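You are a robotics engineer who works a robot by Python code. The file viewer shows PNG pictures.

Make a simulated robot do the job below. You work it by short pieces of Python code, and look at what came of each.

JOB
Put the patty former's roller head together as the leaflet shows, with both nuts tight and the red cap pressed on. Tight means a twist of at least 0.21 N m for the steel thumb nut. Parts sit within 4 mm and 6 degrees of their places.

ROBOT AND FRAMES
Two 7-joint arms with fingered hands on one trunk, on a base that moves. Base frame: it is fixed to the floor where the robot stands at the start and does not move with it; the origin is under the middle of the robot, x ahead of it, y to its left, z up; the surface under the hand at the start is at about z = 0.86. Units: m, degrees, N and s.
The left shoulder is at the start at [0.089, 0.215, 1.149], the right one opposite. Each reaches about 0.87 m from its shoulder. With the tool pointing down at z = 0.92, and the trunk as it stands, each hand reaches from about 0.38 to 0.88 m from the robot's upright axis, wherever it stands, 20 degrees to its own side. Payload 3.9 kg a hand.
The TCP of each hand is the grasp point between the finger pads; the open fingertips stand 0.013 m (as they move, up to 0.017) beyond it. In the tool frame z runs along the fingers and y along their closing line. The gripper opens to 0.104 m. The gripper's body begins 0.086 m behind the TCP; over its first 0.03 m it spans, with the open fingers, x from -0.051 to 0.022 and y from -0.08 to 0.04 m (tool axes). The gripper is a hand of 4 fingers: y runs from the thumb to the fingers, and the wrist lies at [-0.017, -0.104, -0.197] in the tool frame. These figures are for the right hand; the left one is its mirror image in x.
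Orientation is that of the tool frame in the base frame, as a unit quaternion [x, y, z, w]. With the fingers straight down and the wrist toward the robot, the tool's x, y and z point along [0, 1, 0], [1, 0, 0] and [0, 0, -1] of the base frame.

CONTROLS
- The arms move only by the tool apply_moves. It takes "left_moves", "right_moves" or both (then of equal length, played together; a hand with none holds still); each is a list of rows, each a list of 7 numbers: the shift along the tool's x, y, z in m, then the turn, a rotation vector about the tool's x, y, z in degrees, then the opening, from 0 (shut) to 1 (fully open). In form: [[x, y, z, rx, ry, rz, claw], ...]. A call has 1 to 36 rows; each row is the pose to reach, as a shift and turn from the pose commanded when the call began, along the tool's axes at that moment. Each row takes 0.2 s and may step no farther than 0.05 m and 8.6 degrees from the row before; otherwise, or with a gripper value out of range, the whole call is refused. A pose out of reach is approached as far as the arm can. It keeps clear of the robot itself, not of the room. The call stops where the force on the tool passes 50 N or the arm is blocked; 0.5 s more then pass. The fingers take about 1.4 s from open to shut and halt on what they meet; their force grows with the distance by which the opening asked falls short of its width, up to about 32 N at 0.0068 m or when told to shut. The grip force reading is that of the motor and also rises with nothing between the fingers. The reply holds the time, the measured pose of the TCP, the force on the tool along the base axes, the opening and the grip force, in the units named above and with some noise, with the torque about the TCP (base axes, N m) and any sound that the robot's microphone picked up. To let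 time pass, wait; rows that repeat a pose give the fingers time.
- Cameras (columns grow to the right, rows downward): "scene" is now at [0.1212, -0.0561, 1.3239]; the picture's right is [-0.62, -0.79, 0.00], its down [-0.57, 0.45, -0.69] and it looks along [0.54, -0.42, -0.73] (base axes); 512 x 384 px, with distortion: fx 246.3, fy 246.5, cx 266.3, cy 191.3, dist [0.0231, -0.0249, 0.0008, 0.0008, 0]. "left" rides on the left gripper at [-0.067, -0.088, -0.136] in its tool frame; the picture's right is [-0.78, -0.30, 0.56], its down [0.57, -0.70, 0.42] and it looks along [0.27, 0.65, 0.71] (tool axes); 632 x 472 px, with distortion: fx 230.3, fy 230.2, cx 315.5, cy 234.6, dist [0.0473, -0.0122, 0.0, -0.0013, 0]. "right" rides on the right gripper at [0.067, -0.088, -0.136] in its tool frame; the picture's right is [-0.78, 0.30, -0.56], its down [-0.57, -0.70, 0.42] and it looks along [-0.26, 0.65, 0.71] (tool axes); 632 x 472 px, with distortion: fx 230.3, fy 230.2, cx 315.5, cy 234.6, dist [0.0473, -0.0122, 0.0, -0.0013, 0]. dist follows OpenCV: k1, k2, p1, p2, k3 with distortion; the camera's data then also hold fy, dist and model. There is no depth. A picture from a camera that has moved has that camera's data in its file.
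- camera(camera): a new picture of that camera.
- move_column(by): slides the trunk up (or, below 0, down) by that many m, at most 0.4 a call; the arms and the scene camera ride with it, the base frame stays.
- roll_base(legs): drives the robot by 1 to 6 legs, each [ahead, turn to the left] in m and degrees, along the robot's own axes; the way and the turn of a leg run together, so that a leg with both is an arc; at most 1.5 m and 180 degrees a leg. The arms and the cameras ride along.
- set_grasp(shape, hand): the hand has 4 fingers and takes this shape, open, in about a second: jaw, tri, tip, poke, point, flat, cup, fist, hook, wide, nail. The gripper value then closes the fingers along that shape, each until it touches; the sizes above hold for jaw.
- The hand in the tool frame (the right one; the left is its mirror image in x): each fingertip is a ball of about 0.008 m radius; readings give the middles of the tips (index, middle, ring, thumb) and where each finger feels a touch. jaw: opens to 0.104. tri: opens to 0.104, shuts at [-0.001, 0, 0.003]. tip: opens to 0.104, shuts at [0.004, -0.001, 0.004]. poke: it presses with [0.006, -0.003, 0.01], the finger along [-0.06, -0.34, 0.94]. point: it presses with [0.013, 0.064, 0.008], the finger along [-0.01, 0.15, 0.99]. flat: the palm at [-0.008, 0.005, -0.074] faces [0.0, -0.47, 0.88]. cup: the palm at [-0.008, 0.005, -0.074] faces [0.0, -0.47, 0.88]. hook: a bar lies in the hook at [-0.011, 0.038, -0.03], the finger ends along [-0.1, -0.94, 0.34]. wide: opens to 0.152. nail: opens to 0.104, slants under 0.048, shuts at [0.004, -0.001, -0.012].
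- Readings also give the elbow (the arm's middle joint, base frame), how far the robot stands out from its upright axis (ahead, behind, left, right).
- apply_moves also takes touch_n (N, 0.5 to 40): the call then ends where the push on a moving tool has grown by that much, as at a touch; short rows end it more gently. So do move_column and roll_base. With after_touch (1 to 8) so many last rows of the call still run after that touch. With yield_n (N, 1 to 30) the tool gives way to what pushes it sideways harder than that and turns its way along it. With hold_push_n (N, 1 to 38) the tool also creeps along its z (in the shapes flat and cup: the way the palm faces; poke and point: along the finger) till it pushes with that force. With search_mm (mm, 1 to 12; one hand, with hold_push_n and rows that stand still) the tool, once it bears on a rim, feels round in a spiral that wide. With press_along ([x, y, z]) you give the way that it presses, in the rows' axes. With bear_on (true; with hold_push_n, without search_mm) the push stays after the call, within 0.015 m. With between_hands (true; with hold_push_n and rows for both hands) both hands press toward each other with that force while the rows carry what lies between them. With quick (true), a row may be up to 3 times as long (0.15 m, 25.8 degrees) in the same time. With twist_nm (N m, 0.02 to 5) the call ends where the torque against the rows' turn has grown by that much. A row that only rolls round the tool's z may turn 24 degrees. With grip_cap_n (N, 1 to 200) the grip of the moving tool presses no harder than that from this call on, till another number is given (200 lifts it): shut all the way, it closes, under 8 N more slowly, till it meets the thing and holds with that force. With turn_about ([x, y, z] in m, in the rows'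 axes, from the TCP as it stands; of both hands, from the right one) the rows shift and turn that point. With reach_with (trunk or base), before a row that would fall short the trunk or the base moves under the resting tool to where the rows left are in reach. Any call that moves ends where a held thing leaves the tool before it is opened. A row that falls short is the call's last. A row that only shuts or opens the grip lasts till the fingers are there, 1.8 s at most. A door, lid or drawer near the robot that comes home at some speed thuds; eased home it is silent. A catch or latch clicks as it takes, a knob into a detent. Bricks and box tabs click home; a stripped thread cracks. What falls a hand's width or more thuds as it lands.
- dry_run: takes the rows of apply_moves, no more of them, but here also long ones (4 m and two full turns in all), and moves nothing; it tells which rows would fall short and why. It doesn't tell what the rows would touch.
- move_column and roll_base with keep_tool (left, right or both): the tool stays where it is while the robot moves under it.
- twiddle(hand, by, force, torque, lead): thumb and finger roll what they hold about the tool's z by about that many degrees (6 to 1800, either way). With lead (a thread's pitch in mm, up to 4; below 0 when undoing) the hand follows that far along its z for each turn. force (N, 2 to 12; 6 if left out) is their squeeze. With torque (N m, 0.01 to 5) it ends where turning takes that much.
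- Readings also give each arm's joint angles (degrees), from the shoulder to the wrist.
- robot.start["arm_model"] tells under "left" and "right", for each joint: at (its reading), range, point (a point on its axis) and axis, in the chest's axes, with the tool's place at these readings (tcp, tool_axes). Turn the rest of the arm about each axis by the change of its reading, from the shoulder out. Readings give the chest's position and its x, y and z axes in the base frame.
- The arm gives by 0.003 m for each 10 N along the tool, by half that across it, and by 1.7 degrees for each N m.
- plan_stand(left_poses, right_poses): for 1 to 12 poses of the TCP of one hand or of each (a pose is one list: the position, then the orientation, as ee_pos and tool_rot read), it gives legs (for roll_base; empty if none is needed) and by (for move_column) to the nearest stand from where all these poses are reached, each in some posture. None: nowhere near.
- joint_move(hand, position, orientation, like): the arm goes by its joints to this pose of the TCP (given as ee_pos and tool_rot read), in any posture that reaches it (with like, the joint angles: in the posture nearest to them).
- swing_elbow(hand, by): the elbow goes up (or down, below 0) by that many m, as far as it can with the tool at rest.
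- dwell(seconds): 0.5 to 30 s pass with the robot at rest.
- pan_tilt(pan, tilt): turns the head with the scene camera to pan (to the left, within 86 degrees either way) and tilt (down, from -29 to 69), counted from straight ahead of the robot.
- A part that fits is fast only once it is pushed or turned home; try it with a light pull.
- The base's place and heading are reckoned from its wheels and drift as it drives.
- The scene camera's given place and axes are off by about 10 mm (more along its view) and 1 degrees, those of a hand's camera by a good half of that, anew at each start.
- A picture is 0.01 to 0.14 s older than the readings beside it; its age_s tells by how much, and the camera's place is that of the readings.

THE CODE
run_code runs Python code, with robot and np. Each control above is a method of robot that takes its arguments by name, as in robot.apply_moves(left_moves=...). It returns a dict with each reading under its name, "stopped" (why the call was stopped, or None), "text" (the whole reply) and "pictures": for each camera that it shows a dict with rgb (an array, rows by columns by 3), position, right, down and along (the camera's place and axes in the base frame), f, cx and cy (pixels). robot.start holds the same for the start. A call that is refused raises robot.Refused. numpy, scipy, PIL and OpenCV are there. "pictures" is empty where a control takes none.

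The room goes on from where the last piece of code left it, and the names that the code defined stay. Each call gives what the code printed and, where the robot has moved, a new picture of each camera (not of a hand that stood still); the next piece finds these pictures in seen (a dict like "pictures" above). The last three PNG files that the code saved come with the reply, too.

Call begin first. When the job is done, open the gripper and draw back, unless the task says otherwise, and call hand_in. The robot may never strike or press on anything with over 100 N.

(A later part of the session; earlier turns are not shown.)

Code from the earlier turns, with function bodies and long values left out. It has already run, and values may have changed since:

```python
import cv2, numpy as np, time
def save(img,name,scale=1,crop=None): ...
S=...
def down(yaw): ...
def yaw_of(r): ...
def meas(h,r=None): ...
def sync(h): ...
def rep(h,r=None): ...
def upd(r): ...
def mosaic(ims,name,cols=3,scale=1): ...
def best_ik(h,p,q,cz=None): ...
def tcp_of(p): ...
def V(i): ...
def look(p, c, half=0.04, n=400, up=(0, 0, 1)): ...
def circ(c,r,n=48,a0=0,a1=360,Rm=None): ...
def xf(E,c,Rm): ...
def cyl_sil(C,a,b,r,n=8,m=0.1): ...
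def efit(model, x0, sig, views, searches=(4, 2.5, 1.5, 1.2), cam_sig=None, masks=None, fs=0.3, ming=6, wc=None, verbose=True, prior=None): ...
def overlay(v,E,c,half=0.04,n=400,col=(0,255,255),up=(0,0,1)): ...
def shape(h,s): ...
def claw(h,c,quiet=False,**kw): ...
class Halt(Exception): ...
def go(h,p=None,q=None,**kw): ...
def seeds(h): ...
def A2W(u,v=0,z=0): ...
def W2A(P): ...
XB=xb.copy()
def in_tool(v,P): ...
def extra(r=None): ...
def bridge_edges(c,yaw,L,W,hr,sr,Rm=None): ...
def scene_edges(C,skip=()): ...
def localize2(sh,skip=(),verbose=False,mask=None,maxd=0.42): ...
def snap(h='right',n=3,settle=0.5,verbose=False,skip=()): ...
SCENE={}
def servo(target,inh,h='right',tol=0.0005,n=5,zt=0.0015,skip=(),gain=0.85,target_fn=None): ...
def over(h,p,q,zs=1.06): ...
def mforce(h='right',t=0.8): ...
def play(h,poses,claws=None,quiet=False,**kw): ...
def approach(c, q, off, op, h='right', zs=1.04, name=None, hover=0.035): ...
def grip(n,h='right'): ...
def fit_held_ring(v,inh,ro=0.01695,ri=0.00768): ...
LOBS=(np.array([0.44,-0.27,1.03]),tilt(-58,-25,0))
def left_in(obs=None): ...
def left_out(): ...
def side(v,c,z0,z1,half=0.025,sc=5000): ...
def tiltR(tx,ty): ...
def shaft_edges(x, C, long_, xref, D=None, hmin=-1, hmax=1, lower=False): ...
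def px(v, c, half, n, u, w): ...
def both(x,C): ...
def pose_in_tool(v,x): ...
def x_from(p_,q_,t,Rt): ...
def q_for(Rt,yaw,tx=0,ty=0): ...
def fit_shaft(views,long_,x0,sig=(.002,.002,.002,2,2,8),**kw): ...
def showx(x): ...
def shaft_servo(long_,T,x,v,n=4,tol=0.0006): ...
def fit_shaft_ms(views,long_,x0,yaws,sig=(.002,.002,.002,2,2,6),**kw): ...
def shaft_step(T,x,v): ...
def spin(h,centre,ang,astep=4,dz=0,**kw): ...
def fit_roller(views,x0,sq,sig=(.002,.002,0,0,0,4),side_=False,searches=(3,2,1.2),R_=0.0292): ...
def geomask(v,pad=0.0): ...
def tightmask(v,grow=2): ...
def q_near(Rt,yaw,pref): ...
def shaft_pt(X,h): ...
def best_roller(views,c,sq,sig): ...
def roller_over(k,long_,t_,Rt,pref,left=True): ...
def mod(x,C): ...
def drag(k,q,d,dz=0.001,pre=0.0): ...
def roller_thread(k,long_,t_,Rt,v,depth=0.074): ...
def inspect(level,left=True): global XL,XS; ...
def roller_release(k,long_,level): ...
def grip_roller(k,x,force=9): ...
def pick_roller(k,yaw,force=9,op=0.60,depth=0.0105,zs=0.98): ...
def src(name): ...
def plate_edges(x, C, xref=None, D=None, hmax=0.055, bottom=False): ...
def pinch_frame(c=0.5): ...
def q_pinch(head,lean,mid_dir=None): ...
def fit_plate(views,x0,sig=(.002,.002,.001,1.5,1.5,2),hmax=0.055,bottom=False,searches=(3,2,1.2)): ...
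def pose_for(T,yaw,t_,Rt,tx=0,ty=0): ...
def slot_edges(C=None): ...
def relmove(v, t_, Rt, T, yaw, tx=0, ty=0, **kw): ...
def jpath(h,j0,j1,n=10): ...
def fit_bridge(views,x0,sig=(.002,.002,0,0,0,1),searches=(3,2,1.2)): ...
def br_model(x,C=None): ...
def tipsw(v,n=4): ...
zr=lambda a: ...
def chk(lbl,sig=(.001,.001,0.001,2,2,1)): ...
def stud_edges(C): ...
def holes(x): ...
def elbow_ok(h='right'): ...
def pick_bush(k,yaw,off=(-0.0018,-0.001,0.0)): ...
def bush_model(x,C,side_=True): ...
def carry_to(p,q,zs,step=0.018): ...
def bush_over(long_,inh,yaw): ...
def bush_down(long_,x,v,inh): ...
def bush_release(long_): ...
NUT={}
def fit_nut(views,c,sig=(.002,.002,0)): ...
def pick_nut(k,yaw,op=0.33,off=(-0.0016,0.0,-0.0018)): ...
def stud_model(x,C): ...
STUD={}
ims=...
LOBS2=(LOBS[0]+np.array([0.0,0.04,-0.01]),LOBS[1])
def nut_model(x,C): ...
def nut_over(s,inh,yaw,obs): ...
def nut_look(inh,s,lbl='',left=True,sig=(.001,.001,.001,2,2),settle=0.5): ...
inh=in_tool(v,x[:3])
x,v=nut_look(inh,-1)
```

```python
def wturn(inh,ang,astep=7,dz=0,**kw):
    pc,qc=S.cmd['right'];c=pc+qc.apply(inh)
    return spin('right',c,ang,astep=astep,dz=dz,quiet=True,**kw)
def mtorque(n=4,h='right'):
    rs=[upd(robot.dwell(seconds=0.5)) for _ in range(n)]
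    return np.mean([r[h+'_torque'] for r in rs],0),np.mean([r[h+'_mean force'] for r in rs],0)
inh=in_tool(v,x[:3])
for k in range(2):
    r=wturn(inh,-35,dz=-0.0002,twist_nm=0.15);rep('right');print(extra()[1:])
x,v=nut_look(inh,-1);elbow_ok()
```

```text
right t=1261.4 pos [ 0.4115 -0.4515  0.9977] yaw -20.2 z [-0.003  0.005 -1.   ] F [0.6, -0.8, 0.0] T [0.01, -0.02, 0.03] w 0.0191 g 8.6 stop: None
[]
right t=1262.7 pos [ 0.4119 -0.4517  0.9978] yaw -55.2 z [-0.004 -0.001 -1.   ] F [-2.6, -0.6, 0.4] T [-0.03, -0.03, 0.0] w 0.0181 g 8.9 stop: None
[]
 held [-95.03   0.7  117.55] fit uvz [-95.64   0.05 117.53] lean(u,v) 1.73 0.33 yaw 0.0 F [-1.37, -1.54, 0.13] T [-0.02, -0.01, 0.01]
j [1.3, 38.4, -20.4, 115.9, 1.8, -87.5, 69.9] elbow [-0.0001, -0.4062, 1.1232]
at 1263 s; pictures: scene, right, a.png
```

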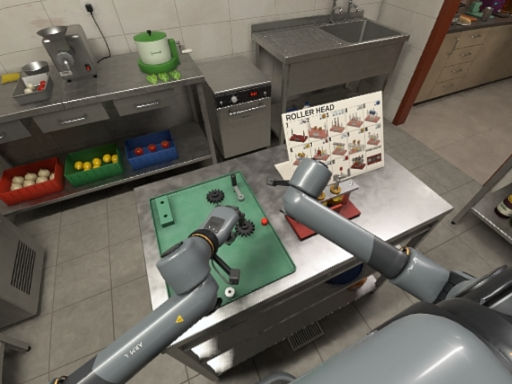

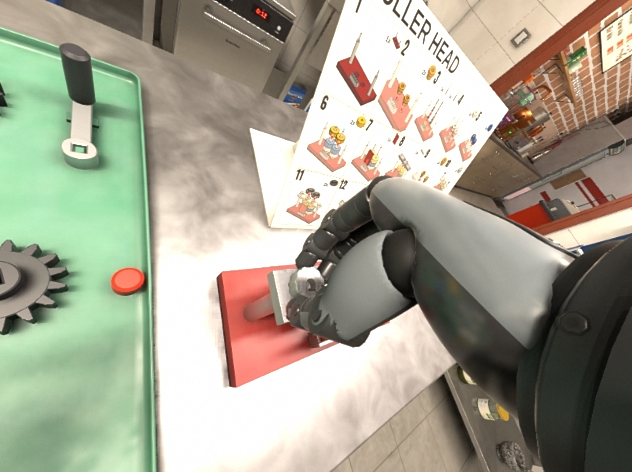

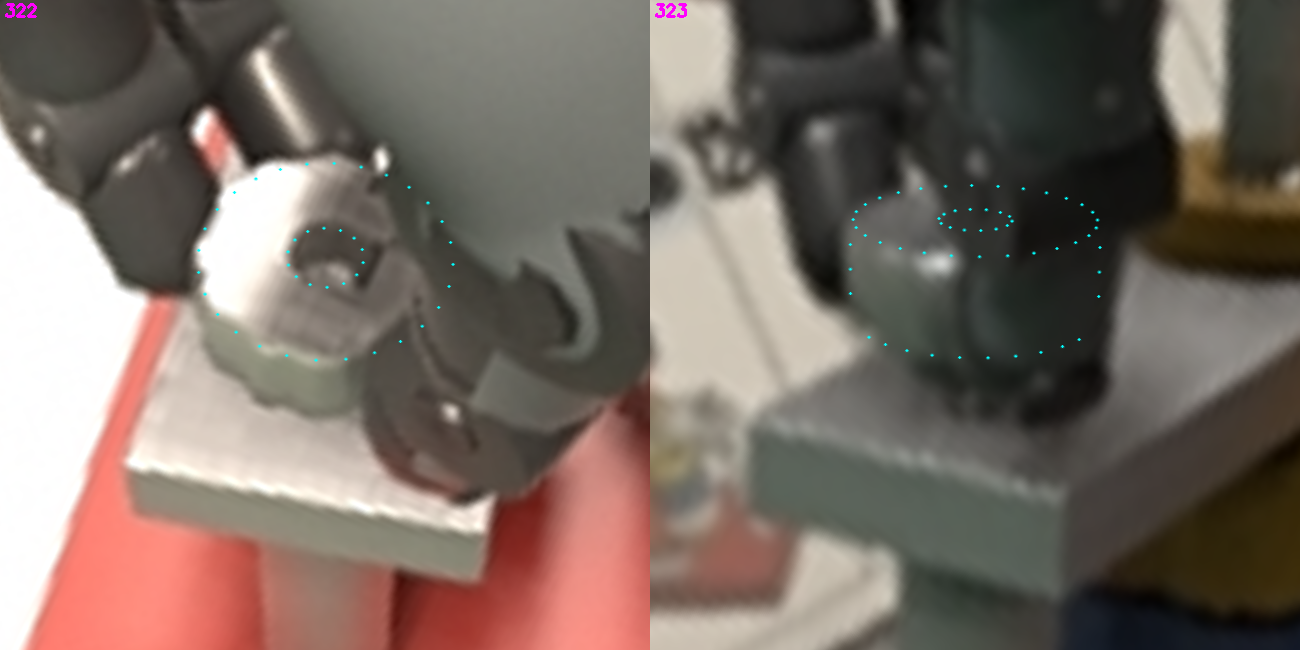

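```python
claw('right',0.0,grip_cap_n=3,quiet=True);claw('right',0.34,quiet=True)
r=go('right',S.cmd['right'][0]+[0,0,0.04],step=0.01,touch_n=3);rep('right')
go('right',S.cmd['right'][0]+[0,0,0.005],down(0))
shape('right','tip');claw('right',0.34,quiet=True,grip_cap_n=200)
def nut_fit(s,z,left=True,lbl=''):
    v=snap();vs=[v]+([snap('left',settle=0)] if left else []);x0=np.r_[STUD[s][:2],A2W(0,0,z)[2],0,0]
    x,_=efit(nut_model,x0,[.0005,.0005,.002,1,1],vs,masks=[tightmask(w) for w in vs],searches=(3,1.8,1.2),verbose=False)
    print(lbl,'nut',showx(np.r_[x,XB[3]]),'inl %.2f'%efit.inl)
    mosaic([overlay(w,[nut_model(x,w['position'])],x[:3]-[0,0,0.012],0.035,650) for w in vs],'a.png',2)
    return x,v
x,v=nut_fit(-1,0.1172)
MT=np.array([0.0042,-0.001,0.0032])
Tn=np.r_[STUD[-1][:2],x[2]-0.007]
go('right',Tn+[0,0,0.025]-S.cmd['right'][1].apply(MT),step=0.01)
v,e=servo(Tn+[0,0,0.025],MT,tol=0.0008,n=2,zt=0.002)
r=go('right',S.cmd['right'][0]+e+[0,0,-0.025],step=0.004,touch_n=2.5);rep('right')
v,e=servo(Tn,MT,tol=0.0006,n=4,zt=0.0008)
save(look(v,Tn,0.05,700)[0],'b.png')
```

```text
right t=1267.3 pos [ 0.4152 -0.4517  1.036 ] yaw -54.9 z [-0.006 -0.002 -1.   ] F [-0.3, 0.2, -0.3] T [0.02, -0.01, -0.01] w 0.0343 g 0.1 stop: None
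 nut uvz [-95.02   0.14 117.36] lean(u,v) 0.42 -0.12 yaw 0.0 inl 0.79
  servo err [ 2.81 -0.07  0.4 ]
  servo err [-0.09 -0.18 -0.62]
right t=1278.0 pos [ 0.4115 -0.4575  0.9941] yaw -0.5 z [-0.001 -0.007 -1.   ] F [-0.7, 0.5, -0.3] T [-0.02, 0.0, 0.02] w 0.0361 g 0.0 stop: None
  servo err [ 0.03 -0.08  1.31]
  servo err [ 0.31 -0.34 -0.14]
at 1280 s; pictures: scene, right, a.png, b.png
```

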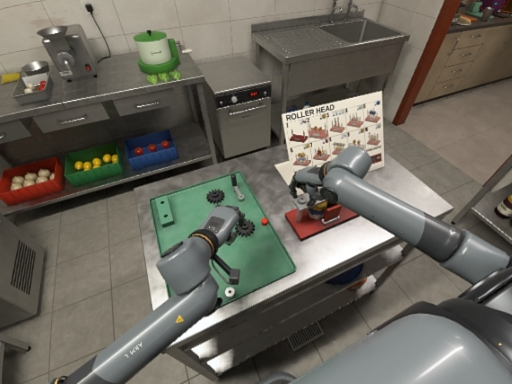

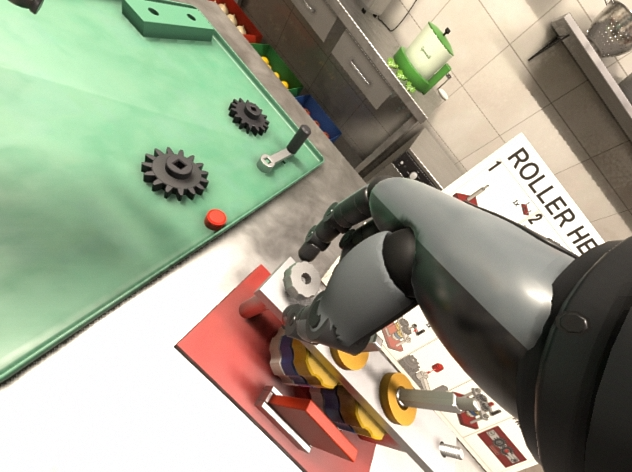

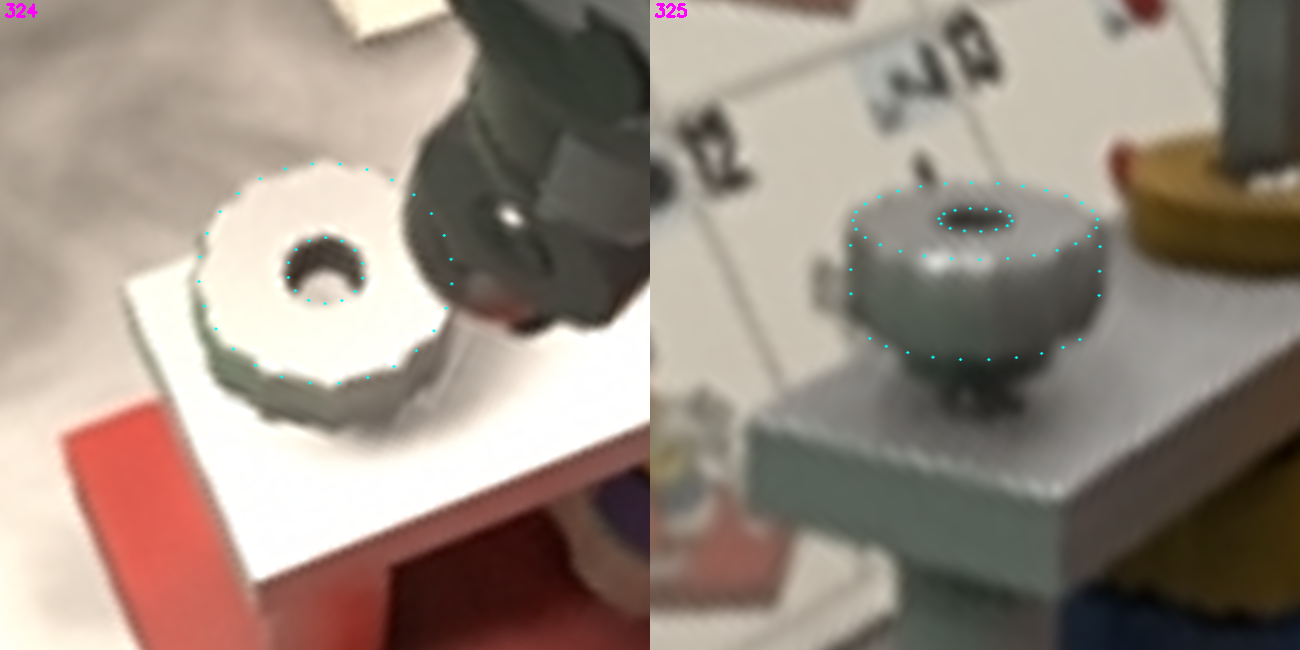

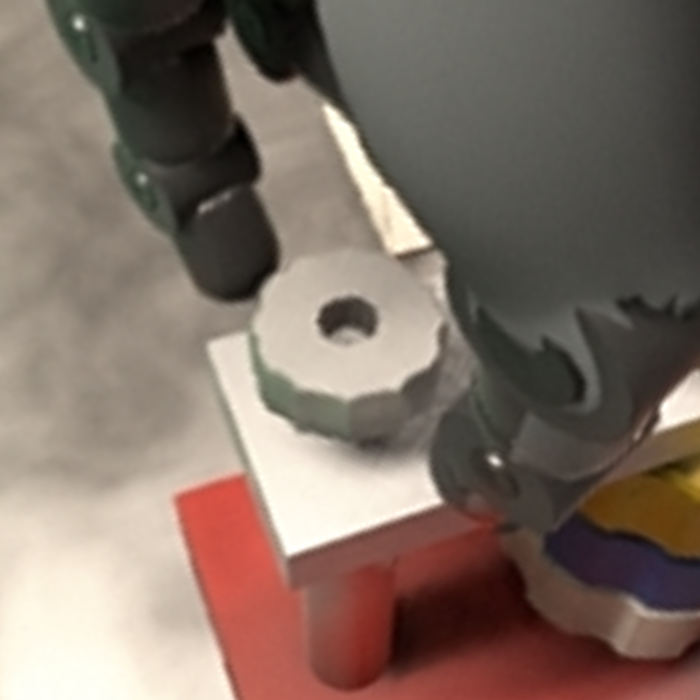

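```python
def twid(by,**kw):
    r=upd(robot.twiddle(hand='right',by=by,**kw));pm,qm=meas('right')
    print({k:r[k] for k in r if not k.startswith(('left_','right_','trunk','robot x','stands','chest','head','text','pictures'))},extra(r));rep('right')
    S.claw['right']=min(1,max(0,(r['right_gripper_width']+0.001)/0.104));sync('right');return r
r=twid(360,force=6,torque=0.1,lead=1.25)
x,v=nut_fit(-1,0.1165);print(in_tool(v,x[:3])*1000)
```

```text
{'stopped': None, 'clock': 1339.8, 'fingers rolled': 360.0, 'strokes': 10} ['fingers rolled: 360.0', 'strokes: 10']
right t=1339.8 pos [ 0.413  -0.4525  0.9917] yaw -53.9 z [ 0.007  0.004 -1.   ] F [0.6, 0.2, 0.3] T [0.01, 0.01, 0.0] w 0.0307 g 0.0 stop: None
 nut uvz [-95.71  -0.03 116.73] lean(u,v) 0.31 -0.33 yaw 0.0 inl 0.71
[-1.854  -1.7243 -5.8261]
at 1340 s; pictures: scene, right, a.png
```

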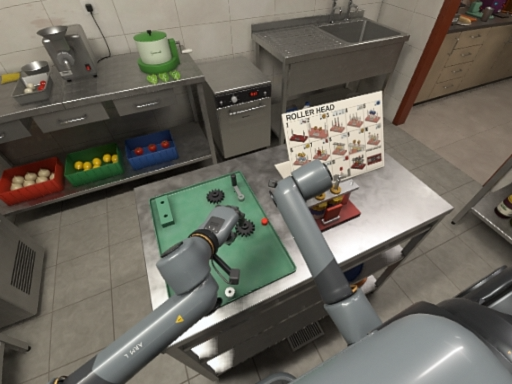

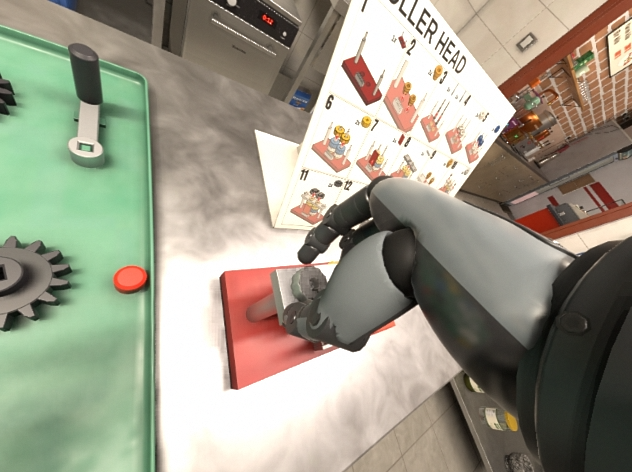

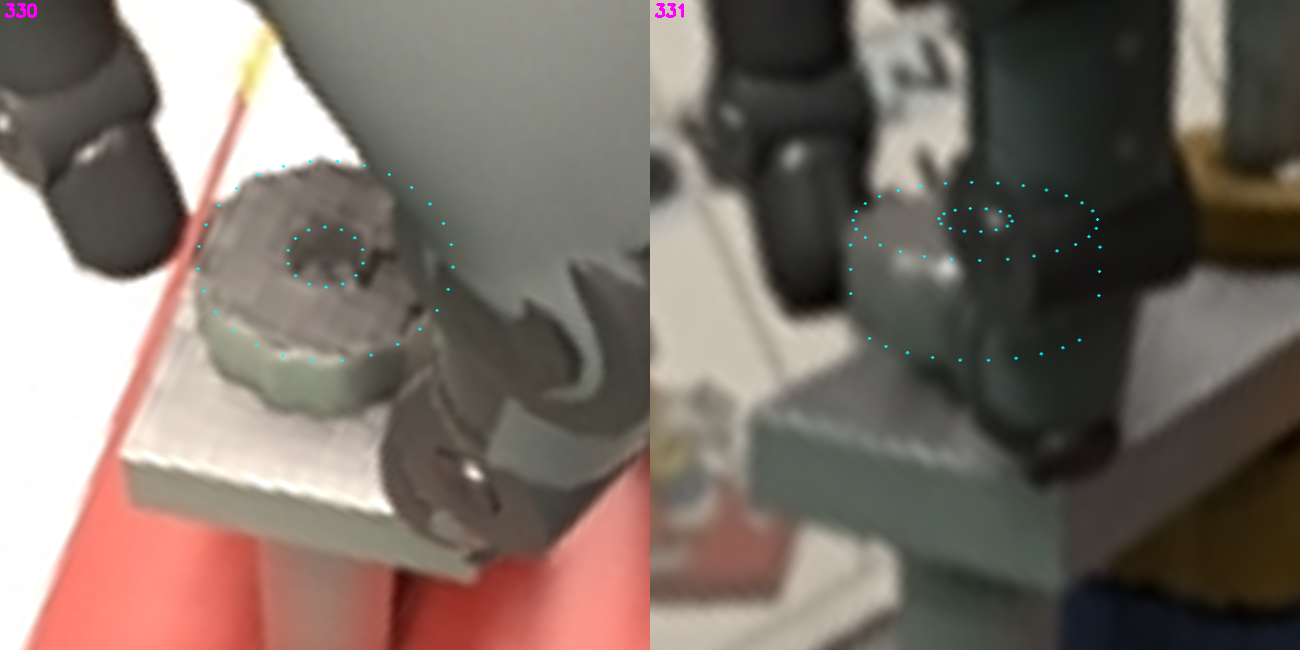

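```python
elbow_ok()
claw('right',0.36,quiet=True)
r=go('right',S.cmd['right'][0]+[0,0,0.05],down(yaw_of(S.cmd['right'][1])),step=0.01,touch_n=3);rep('right')
go('right',np.r_[STUD[-1][:2],1.045],down(15));elbow_ok()
shape('right','tri');claw('right',0.34,quiet=True)
x,v=nut_fit(-1,0.1165)
v2=snap(verbose=True)
```

```text
j [0.2, 1.7, -0.9, 111.2, -21.2, -82.1, 38.0] elbow [0.0409, -0.2488, 1.0689]
right t=1343.3 pos [ 0.4129 -0.4522  1.0433] yaw -53.7 z [ 0.001 -0.002 -1.   ] F [0.2, -0.6, -0.3] T [0.01, -0.01, 0.02] w 0.0349 g 0.0 stop: None
j [1.1, 30.7, 7.4, 118.1, 46.7, -83.5, -17.7] elbow [0.0052, -0.3868, 1.115]
 nut uvz [-95.14   0.18 116.18] lean(u,v) 0.81 0.73 yaw 0.0 inl 0.84
loc edges 189 sift 99 d [ 0.05 -0.23 -0.4 ] [ 0.   -0.04 -0.08] med 0.20
at 1350 s; pictures: scene, right, a.png
```

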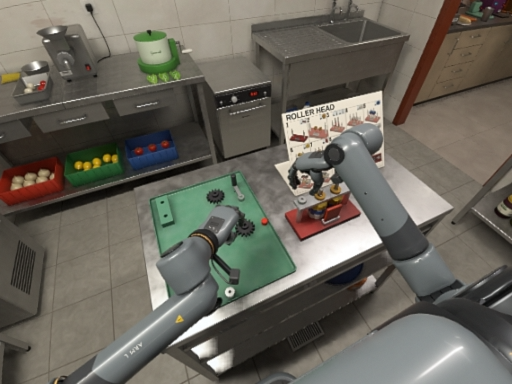

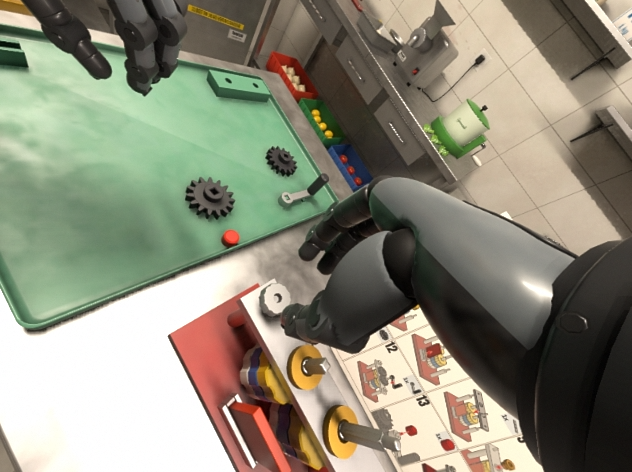

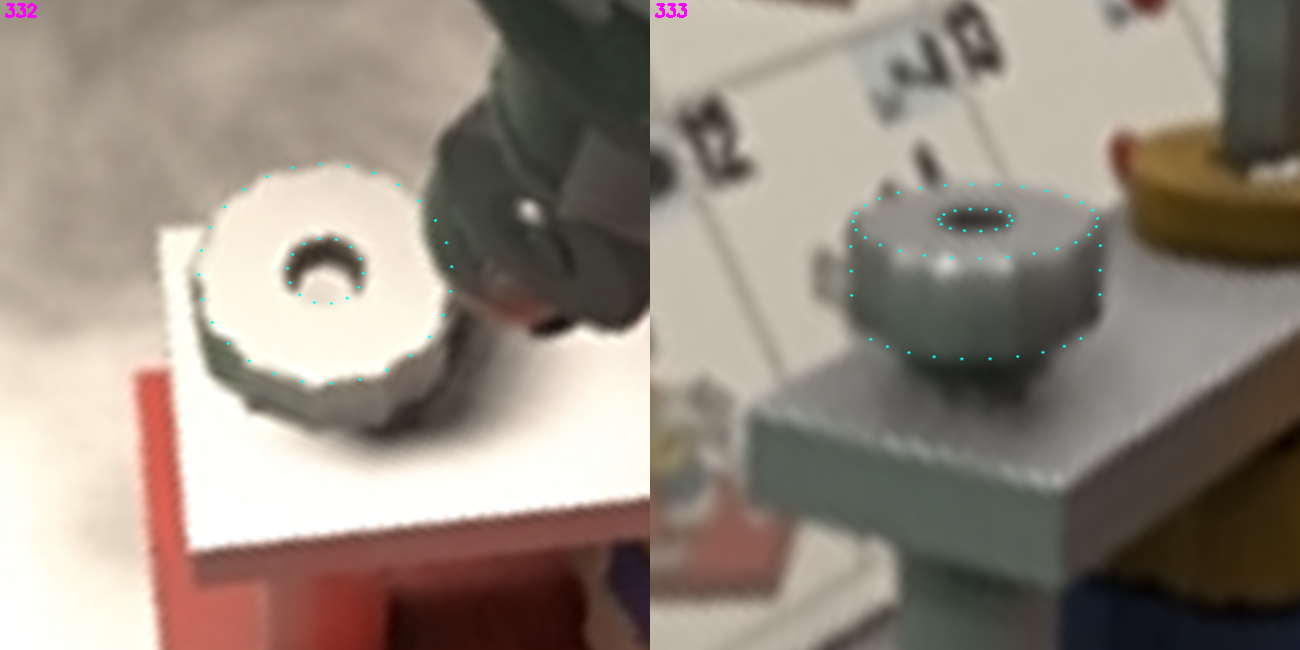

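```python
NI=np.array([-0.0017,-0.0003,0.0])
ZB=A2W(0,0,0.0964)[2]
def stroke(s,ztop,y0,ang,force=8,tw=0.12,srv=True,astep=7):
    # open hand around the nut: turn back to y0, centre, grip, turn, release
    zo=max(ztop-0.0017,ZB+0.0148);C=np.r_[STUD[s][:2],zo]
    d=y0-yaw_of(S.cmd['right'][1])
    if abs(d)>0.5:
        r=wturn(NI,d,astep=8,dz=0.0)
        if r['stopped']: raise Halt('stop turning back')
    if srv:
        for k in range(3):
            v=snap(n=2,settle=0.5 if k else 0);p,q=tcp_of(v);e=C-(p+q.apply(NI))
            if np.linalg.norm(e[:2])<0.0008 and abs(e[2])<0.0009: break
            go('right',S.cmd['right'][0]+e*0.9,step=0.005)
    claw('right',0.0,grip_cap_n=force,quiet=True);f0=S.last['right_force']
    ya=yaw_of(meas('right')[1])
    r=wturn(NI,ang,astep=astep,dz=0.00125*ang/360,twist_nm=tw)
    yb=yaw_of(meas('right')[1])
    print('e',(e*1000).round(1) if srv else '','turned %.0f'%(ya-yb),'F0',f0,'F',r['right_force'],'T',r['right_torque'],'w',r['right_gripper_width'],extra(r)[1:])
    return r,ya-yb
def release_nut(): claw('right',0.34,quiet=True)
ztop=x[2]
C=np.r_[STUD[-1][:2],ztop-0.0017]
go('right',C+[0,0,0.025]-down(40).apply(NI),down(40))
v,e=servo(C+[0,0,0.025],NI,tol=0.0008,n=2,zt=0.002)
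r=go('right',S.cmd['right'][0]+e+[0,0,-0.025],step=0.004,touch_n=2.5);rep('right')
tot=0
for k in range(4):
    r,a=stroke(-1,ztop,40,-100);tot+=a;ztop-=0.00125*a/360
    release_nut()
    if r['stopped']: break
elbow_ok();print(tot,W2A([0,0,ztop])[2])
wturn(NI,15-yaw_of(S.cmd['right'][1]),astep=8)
x,v=nut_fit(-1,W2A([0,0,ztop])[2])
```

```text
servo err [ 0.86 -1.12 -0.44]
  servo err [ 0.23 -0.45 -0.07]
right t=1355.4 pos [ 0.4111 -0.4515  0.9948] yaw 39.9 z [ 0.001 -0.007 -1.   ] F [0.4, 0.1, -0.1] T [0.02, -0.02, -0.01] w 0.0348 g 0.2 stop: None
e [-0.7 -0.3  0.5] turned 100 F0 [1.3, 0.9, 0.2] F [-3.7, -2.9, 0.6] T [0.0, -0.03, 0.03] w 0.0188 []
e [ 0.6  0.5 -0.3] turned 100 F0 [0.4, 1.1, 0.6] F [-1.1, 0.2, -0.2] T [0.0, -0.01, 0.04] w 0.0187 []
e [ 0.6 -0.   0.8] turned 100 F0 [0.4, 0.1, 0.4] F [-2.7, 0.4, 0.4] T [-0.05, 0.0, 0.03] w 0.0207 []
e [ 0.1 -0.4 -0.5] turned 100 F0 [-0.3, -0.7, 0.6] F [-2.5, 1.2, -1.0] T [-0.02, -0.01, 0.03] w 0.0196 []
j [0.6, 14.8, -9.3, 111.4, -16.1, -88.4, 55.0] elbow [0.0203, -0.31, 1.075]
400.1126840110604 0.1147883561342794
 nut uvz [-95.05   0.42 114.53] lean(u,v) 0.48 0.23 yaw 0.0 inl 0.79
at 1398 s; pictures: scene, right, a.png
```

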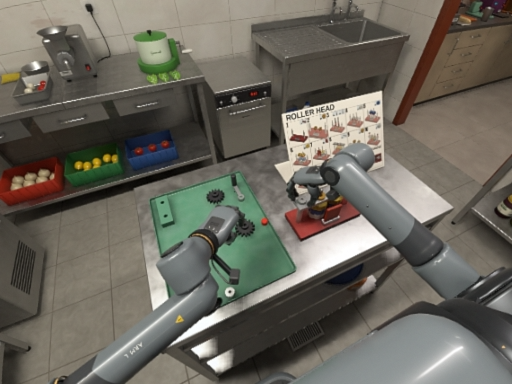

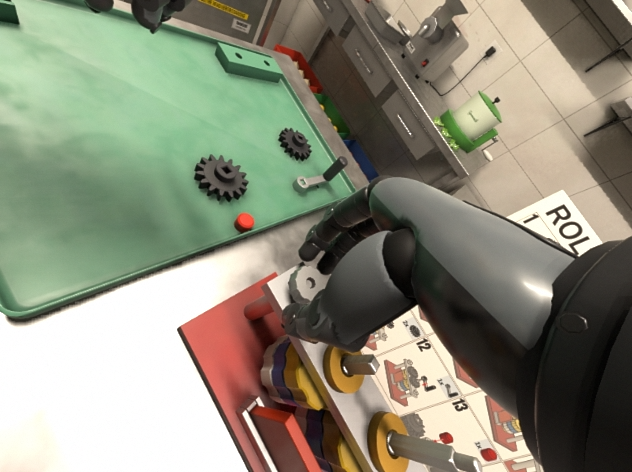

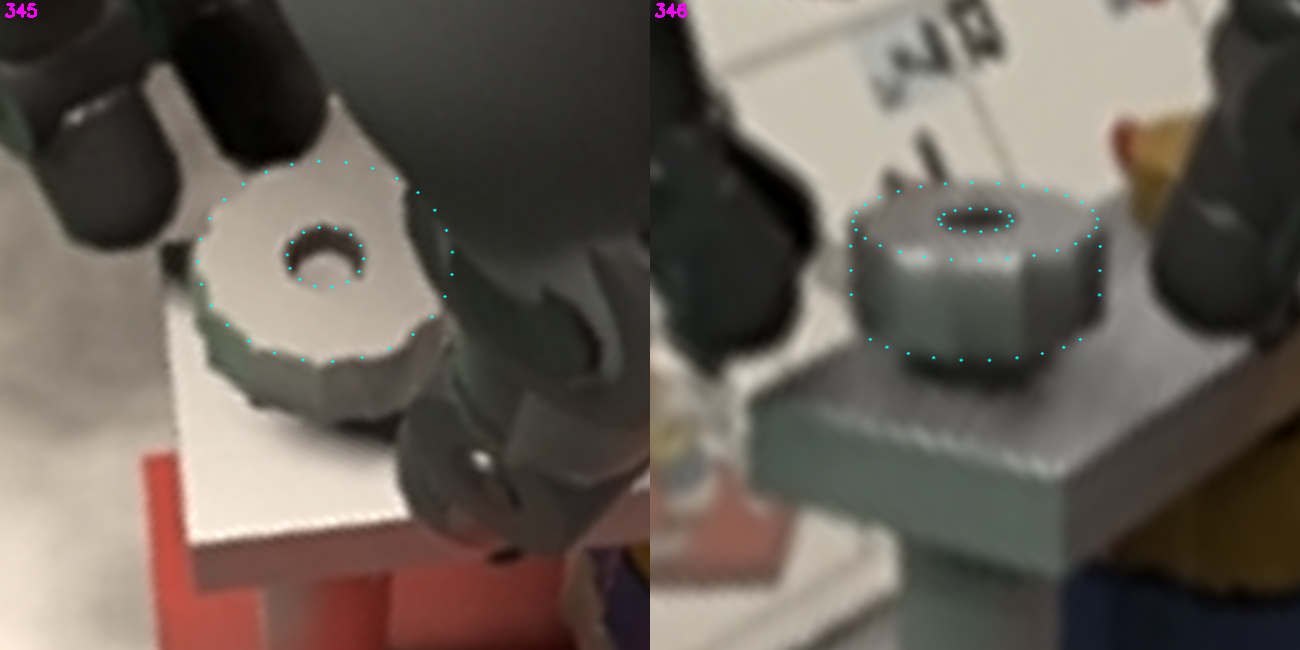

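```python
ztop=x[2]
for k in range(9):
    r,a=stroke(-1,ztop,40,-100,astep=6);tot+=a;ztop-=0.00125*a/360
    if r['stopped'] or r['right_torque'][2]>0.09: break
    release_nut()
print(tot,W2A([0,0,ztop])[2],mtorque(3));rep('right')
v=snap(settle=0);save(look(v,np.r_[STUD[-1][:2],ztop-0.006],0.035,650)[0],'a.png')
```

```text
e [-0.2 -0.1 -0.2] turned 100 F0 [-1.3, -0.8, 0.1] F [-4.8, 0.6, 0.1] T [0.0, 0.0, -0.01] w 0.0193 []
e [-0.2 -0.3 -0.1] turned 100 F0 [-0.2, 0.2, -0.2] F [-0.4, -0.4, 0.7] T [0.02, 0.03, 0.02] w 0.0201 []
e [-0.2 -0.   0.7] turned 100 F0 [-0.5, -0.6, -0.2] F [-1.8, -2.0, -0.9] T [-0.01, 0.01, 0.05] w 0.0193 []
e [-0.3  0.6 -0.2] turned 100 F0 [-0.3, 0.8, 0.0] F [-3.7, -0.8, 0.4] T [0.04, -0.03, 0.04] w 0.0175 []
e [-0.2  0.3 -0.1] turned 100 F0 [0.3, 0.1, -0.2] F [-3.5, 0.0, 0.1] T [0.01, 0.03, 0.03] w 0.0181 []
e [ 0.1 -0.4 -0.1] turned 100 F0 [-0.6, 0.2, 0.5] F [-2.0, 1.6, 0.3] T [0.03, 0.01, 0.08] w 0.018 []
e [-0.  -0.6  0.8] turned 100 F0 [-0.3, 0.4, -0.3] F [-0.3, 0.8, 0.5] T [-0.01, -0.02, 0.1] w 0.0208 []
1099.938290621952 0.11209558580992174 (array([-0.0167,  0.    ,  0.1267]), array([ 0.3967, -0.17  ,  0.8567]))
right t=1469.8 pos [ 0.4141 -0.451   0.9921] yaw -60.2 z [-0.004 -0.001 -1.   ] F [0.9, -0.5, -0.1] T [0.0, 0.0, 0.11] w 0.0209 g 8.5 stop: None
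at 1470 s; pictures: scene, right, a.png
```

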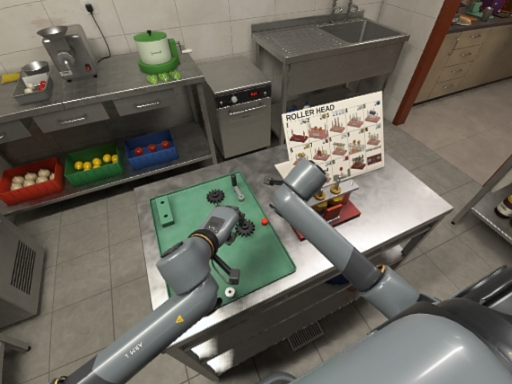

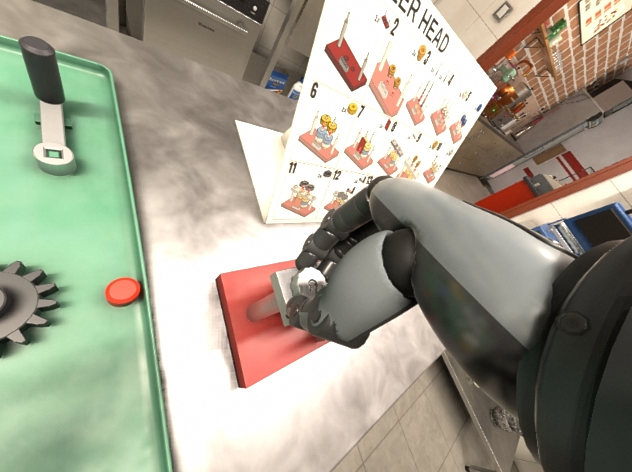

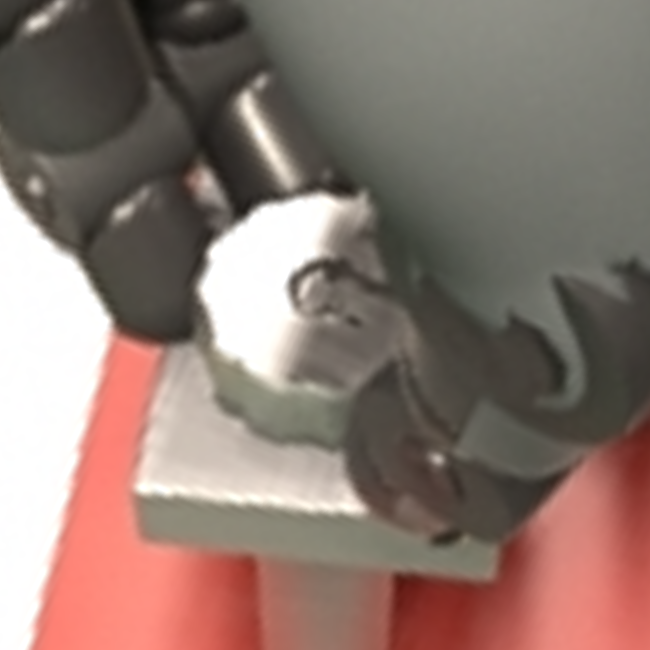

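```python
release_nut()
def tighten(s,ztop,y0,force=22,target=0.31,stepd=4,nmax=18):
    zo=max(ztop-0.0017,ZB+0.0145);C=np.r_[STUD[s][:2],zo]
    d=y0-yaw_of(S.cmd['right'][1])
    if abs(d)>0.5: wturn(NI,d,astep=8)
    servo(C,NI,tol=0.0006,n=4,zt=0.0007)
    T0,F0=mtorque(4);print('zero',T0,F0)
    grip(force);T,F=mtorque(3);print('gripped',T,F)
    for k in range(nmax):
        r=wturn(NI,-stepd,astep=2);T,F=mtorque(3)
        print(k,'yaw %.1f'%yaw_of(meas('right')[1]),'Tz %.3f'%(T[2]-T0[2]),'F',F.round(1),'w',S.last['right_gripper_width'],'g',S.last['right_grasp_force'],extra(r)[1:])
        if T[2]-T0[2]>target or r['stopped']: break
    return T[2]-T0[2]
tq=tighten(-1,ztop,20)
v=snap(settle=0);save(look(v,np.r_[STUD[-1][:2],ztop-0.006],0.035,650)[0],'a.png')
```

```text
servo err [-0.52  0.54  1.08]
  servo err [ 0.76 -0.65  0.34]
  servo err [ 0.22 -0.23  0.05]
zero [ 0.0075 -0.0025 -0.0025] [-0.0425  0.02   -0.0125]
grip w 0.0178 g 19.5 F [0.91, -0.6, 0.32] touch [[0.0068, 0.0105, 0.0047], [-0.0076, 0.0101, 0.0043], None, [0.0014, -0.0136, 0.0027]] tips [[0.0079, 0.0154, 0.0034], [-0.0114, 0.0138, 0.0037], [-0.0301, -0.006, -0.0642], [-0.0017, -0.02, 0.002]]
gripped [-0.0133 -0.01    0.05  ] [ 1.0667 -0.7333  0.0433]
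0 yaw 16.1 Tz 0.103 F [ 0.9 -1.6 -0.1] w 0.0166 g 22.2 []
1 yaw 12.2 Tz 0.143 F [ 1.2 -1.7  0.1] w 0.0166 g 22.7 []
2 yaw 8.1 Tz 0.146 F [ 0.8 -2.2 -0. ] w 0.0165 g 21.9 []
3 yaw 3.8 Tz 0.149 F [-1.7 -3.7  0.4] w 0.0165 g 22.5 []
4 yaw 0.2 Tz 0.159 F [-0.7 -3.8  0.8] w 0.0165 g 21.6 []
5 yaw -4.0 Tz 0.192 F [-2.1 -3.4  1.3] w 0.016 g 22.3 []
6 yaw -7.9 Tz 0.202 F [-1.7 -3.7  0.7] w 0.0161 g 22.6 []
7 yaw -11.9 Tz 0.189 F [-1.7 -1.8  0.4] w 0.0162 g 22.1 []
8 yaw -15.7 Tz 0.246 F [-2.1 -1.4  0.1] w 0.0162 g 21.4 []
9 yaw -19.4 Tz 0.246 F [-2.  -1.9 -0.2] w 0.0154 g 21.3 []
10 yaw -24.2 Tz -0.054 F [ 3.   1.6 -0. ] w 0.0162 g 21.6 []
11 yaw -28.2 Tz -0.064 F [ 4.1  4.4 -1.6] w 0.0169 g 21.9 []
12 yaw -32.2 Tz -0.014 F [ 5.4  5.3 -2.2] w 0.017 g 22.0 []
13 yaw -35.6 Tz 0.122 F [ 6.2  5.1 -1.6] w 0.0167 g 22.1 []
14 yaw -39.4 Tz 0.219 F [ 5.8  4.9 -1.8] w 0.0168 g 21.8 []
15 yaw -43.3 Tz 0.273 F [ 5.3  4.6 -1.9] w 0.0165 g 21.7 []
16 yaw -47.7 Tz 0.289 F [ 6.9  3.6 -1.2] w 0.0165 g 22.6 []
17 yaw -51.6 Tz 0.302 F [ 5.9  2.3 -1.6] w 0.0172 g 21.7 []
at 1522 s; pictures: scene, right, a.png
```

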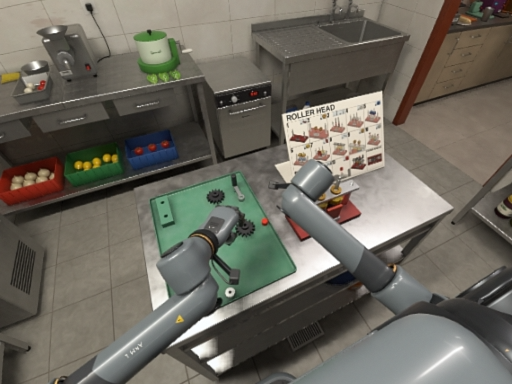

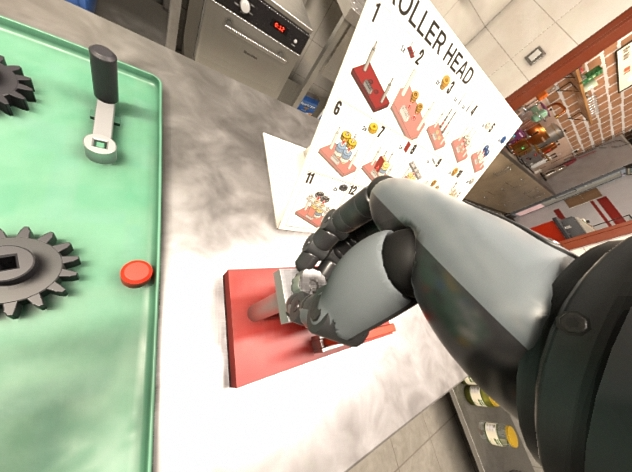

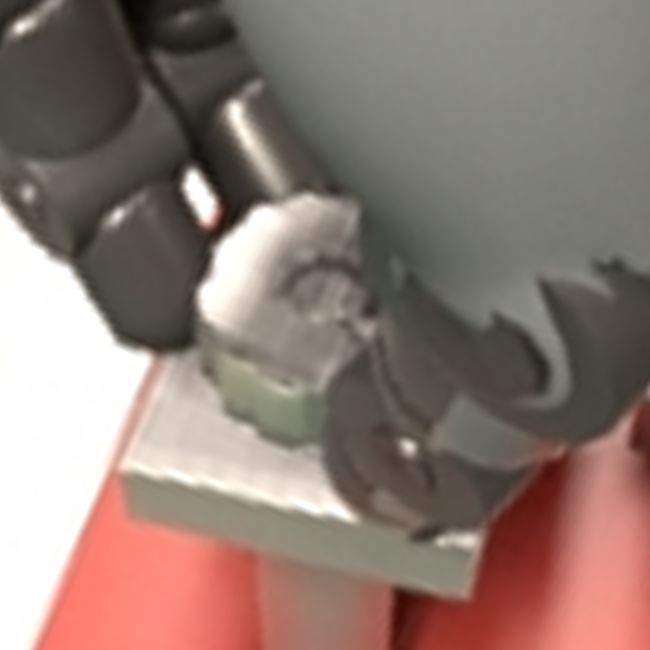

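```python
T,F=mtorque(6);print(T,F)
SOUNDS=[]
def upd(r):
    if 'clock' in r: S.last=r
    for k,v in r.get('pictures',{}).items(): S.pics[k]=v
    for l in r.get('text','').split('\n'):
        if any(w in l.lower() for w in('sound','heard','click','crack','thud','snap')): SOUNDS.append((r.get('clock'),l));print('SOUND',r.get('clock'),l)
    return r
r=claw('right',0.36,quiet=True);print(extra(r),[k for k in r if not k.startswith(('left_','right_'))])
r=go('right',S.cmd['right'][0]+[0,0,0.05],step=0.01,touch_n=3);rep('right')
go('right',np.r_[STUD[-1][:2],1.045],down(10));elbow_ok()
x,v=nut_fit(-1,0.1125);v2=snap(verbose=True)
NL=x.copy()
```

```text
[-0.0233 -0.0517  0.315 ] [ 5.395   2.435  -1.6667]
["right joints allow a turn about the tool's z of: [80.0, -250.0]"] ['stopped', 'text', 'clock', "right joints allow a turn about the tool's z of", 'trunk travel left (down, up)', 'robot x, y, heading', 'stands out', 'chest position', 'chest axes', 'head pan, tilt', 'pictures']
right t=1530.8 pos [ 0.4111 -0.4505  1.0434] yaw -51.8 z [ 0.001 -0.002 -1.   ] F [0.0, 0.5, 0.5] T [-0.01, -0.03, -0.01] w 0.0379 g 0.1 stop: None
j [-2.8, 44.8, 0.7, 120.3, 50.3, -72.0, -4.0] elbow [-0.026, -0.4348, 1.154]
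 nut uvz [-95.02   0.37 112.68] lean(u,v) 0.39 -0.97 yaw 0.0 inl 0.75
loc edges 198 sift 90 d [-0.64 -0.19 -0.01] [-0.05 -0.06  0.06] med 0.20
at 1534 s; pictures: scene, right, a.png
```

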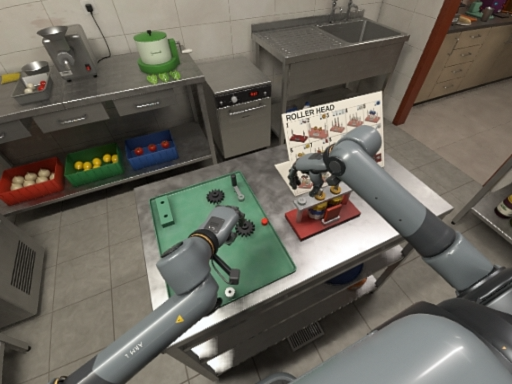

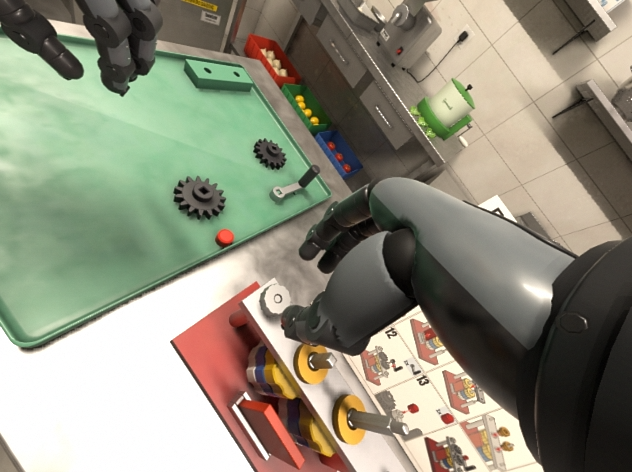

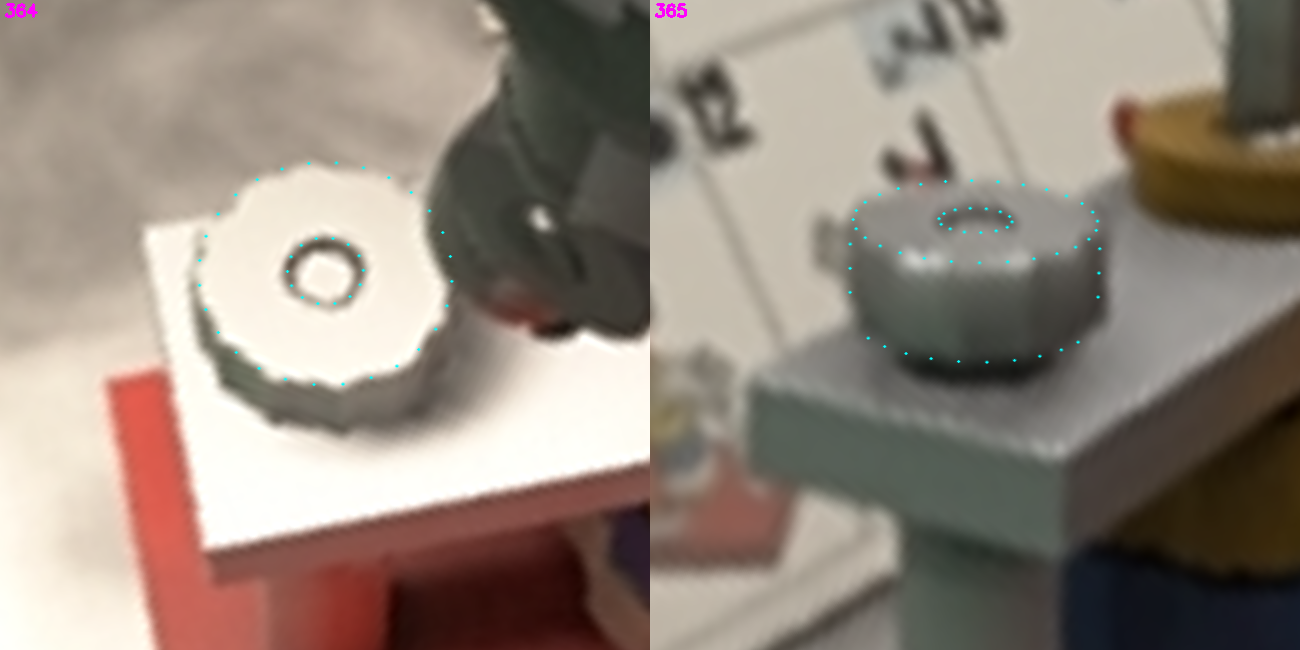

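```python
left_out()
go('right',[0.42,-0.33,1.05],down(20));elbow_ok()
print(best_ik('right',np.r_[NUT['n2'][:2],0.88],down(60)))
go('right',np.r_[NUT['n2'][:2]+[0.01,-0.03],0.98],down(50));elbow_ok()
inh=pick_nut('n2',60)
```

```text
j [1.3, 41.8, -13.3, 129.1, 43.2, -74.8, 1.9] elbow [-0.0016, -0.4231, 1.1426]
(array([ 13.048 ,  44.7308, -56.1283, 116.1649,  45.3476, -48.2552, -17.9108]), 0.20860932576451183)
j [2.7, 37.5, -36.5, 129.7, 40.2, -69.2, -13.4] elbow [0.0054, -0.4009, 1.1229]
  servo err [ 0.58 -2.17  0.75]
  servo err [-0.7   0.97 -0.7 ]
  servo err [ 0.6   0.52 -0.82]
  servo err [0.63 0.53 0.33]
j [3.4, 34.5, -45.2, 115.3, 42.1, -58.0, -27.6] elbow [0.011, -0.3863, 1.1094]
fit n [28] med 0.16 in 0.82
before [ 0.3682 -0.1419  0.88    0.0126  0.0042] [-2.4713  0.5737 -2.1343]
grip w 0.0195 g 8.4 F [-0.23, -0.57, 0.31] touch [[0.0065, 0.0099, 0.0037], [-0.0076, 0.0103, 0.0029], None, [-0.0012, -0.015, 0.0033]] tips [[0.0087, 0.0149, 0.0033], [-0.0113, 0.016, 0.0029], [-0.0295, -0.0075, -0.0602], [-0.0002, -0.0213, 0.0029]]
fit n [11] med 0.10 in 0.82
held [ 0.3681 -0.1433  0.88    0.0129  0.004 ] [-3.0843 -0.4779 -2.1156]
fit n [10] med 0.07 in 1.00
lifted [ 0.3697 -0.1421  0.893   0.0126  0.0039] [-2.3322 -1.3353 -2.1092] [-0.16, -0.23, -0.29]
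at 1555 s; pictures: scene, right, left, a.png
```

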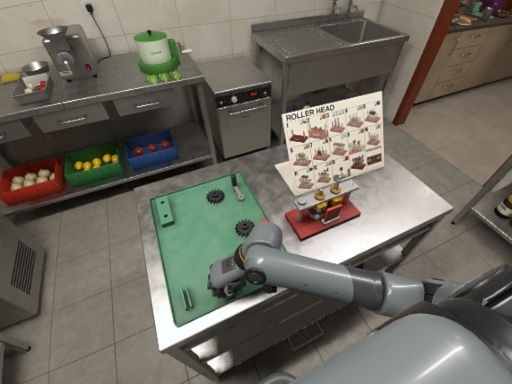

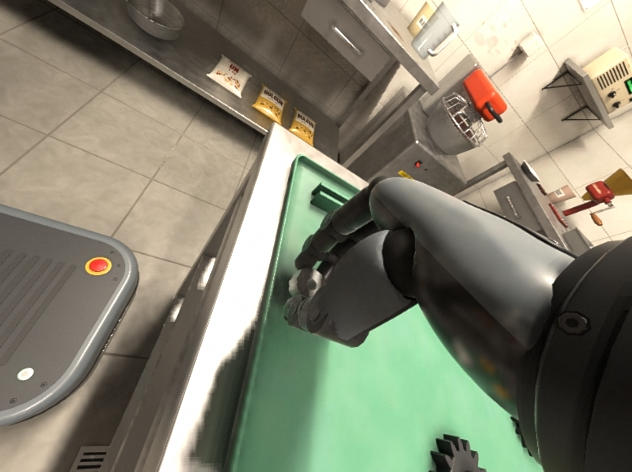

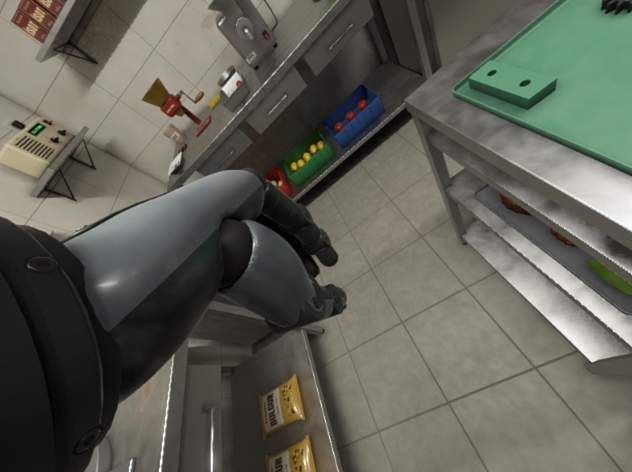

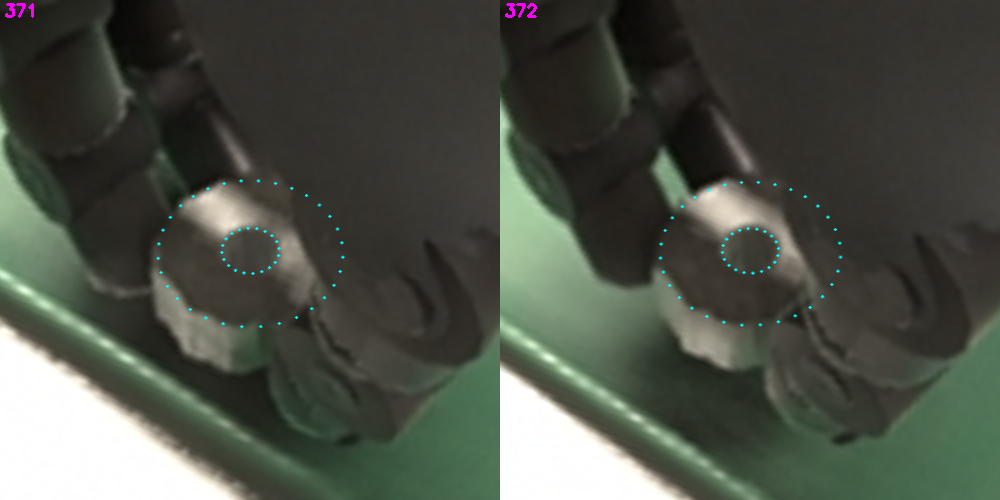

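```python
SCENE['nL']=lambda C:circ(NL[:3],0.0039,12)
x,v,inh=nut_over(1,inh,10,LOBS);elbow_ok()
```

```text
fit n [12] med 0.10 in 1.00
inh [-2.9757 -0.1804 -2.1091]
  servo err [ 0.52 -0.43 -1.71]
  servo err [-0.19 -0.97 -0.34]
  servo err [0.31 0.01 0.07]
fit n [8, 47] med 0.11 in 0.82
held [ 95.6129  -0.2199 131.3415] fit uvz [ 95.81  -0.07 131.34] lean(u,v) -0.52 0.91 yaw 14.9 bottom [ 95.9591  -0.3403 114.3412] stud [ 95.5284   0.0746 111.4128]
j [-0.1, 48.6, 15.4, 91.8, 68.2, -71.6, -34.8] elbow [-0.0209, -0.4573, 1.1736]
at 1577 s; pictures: scene, right, left, a.png
```

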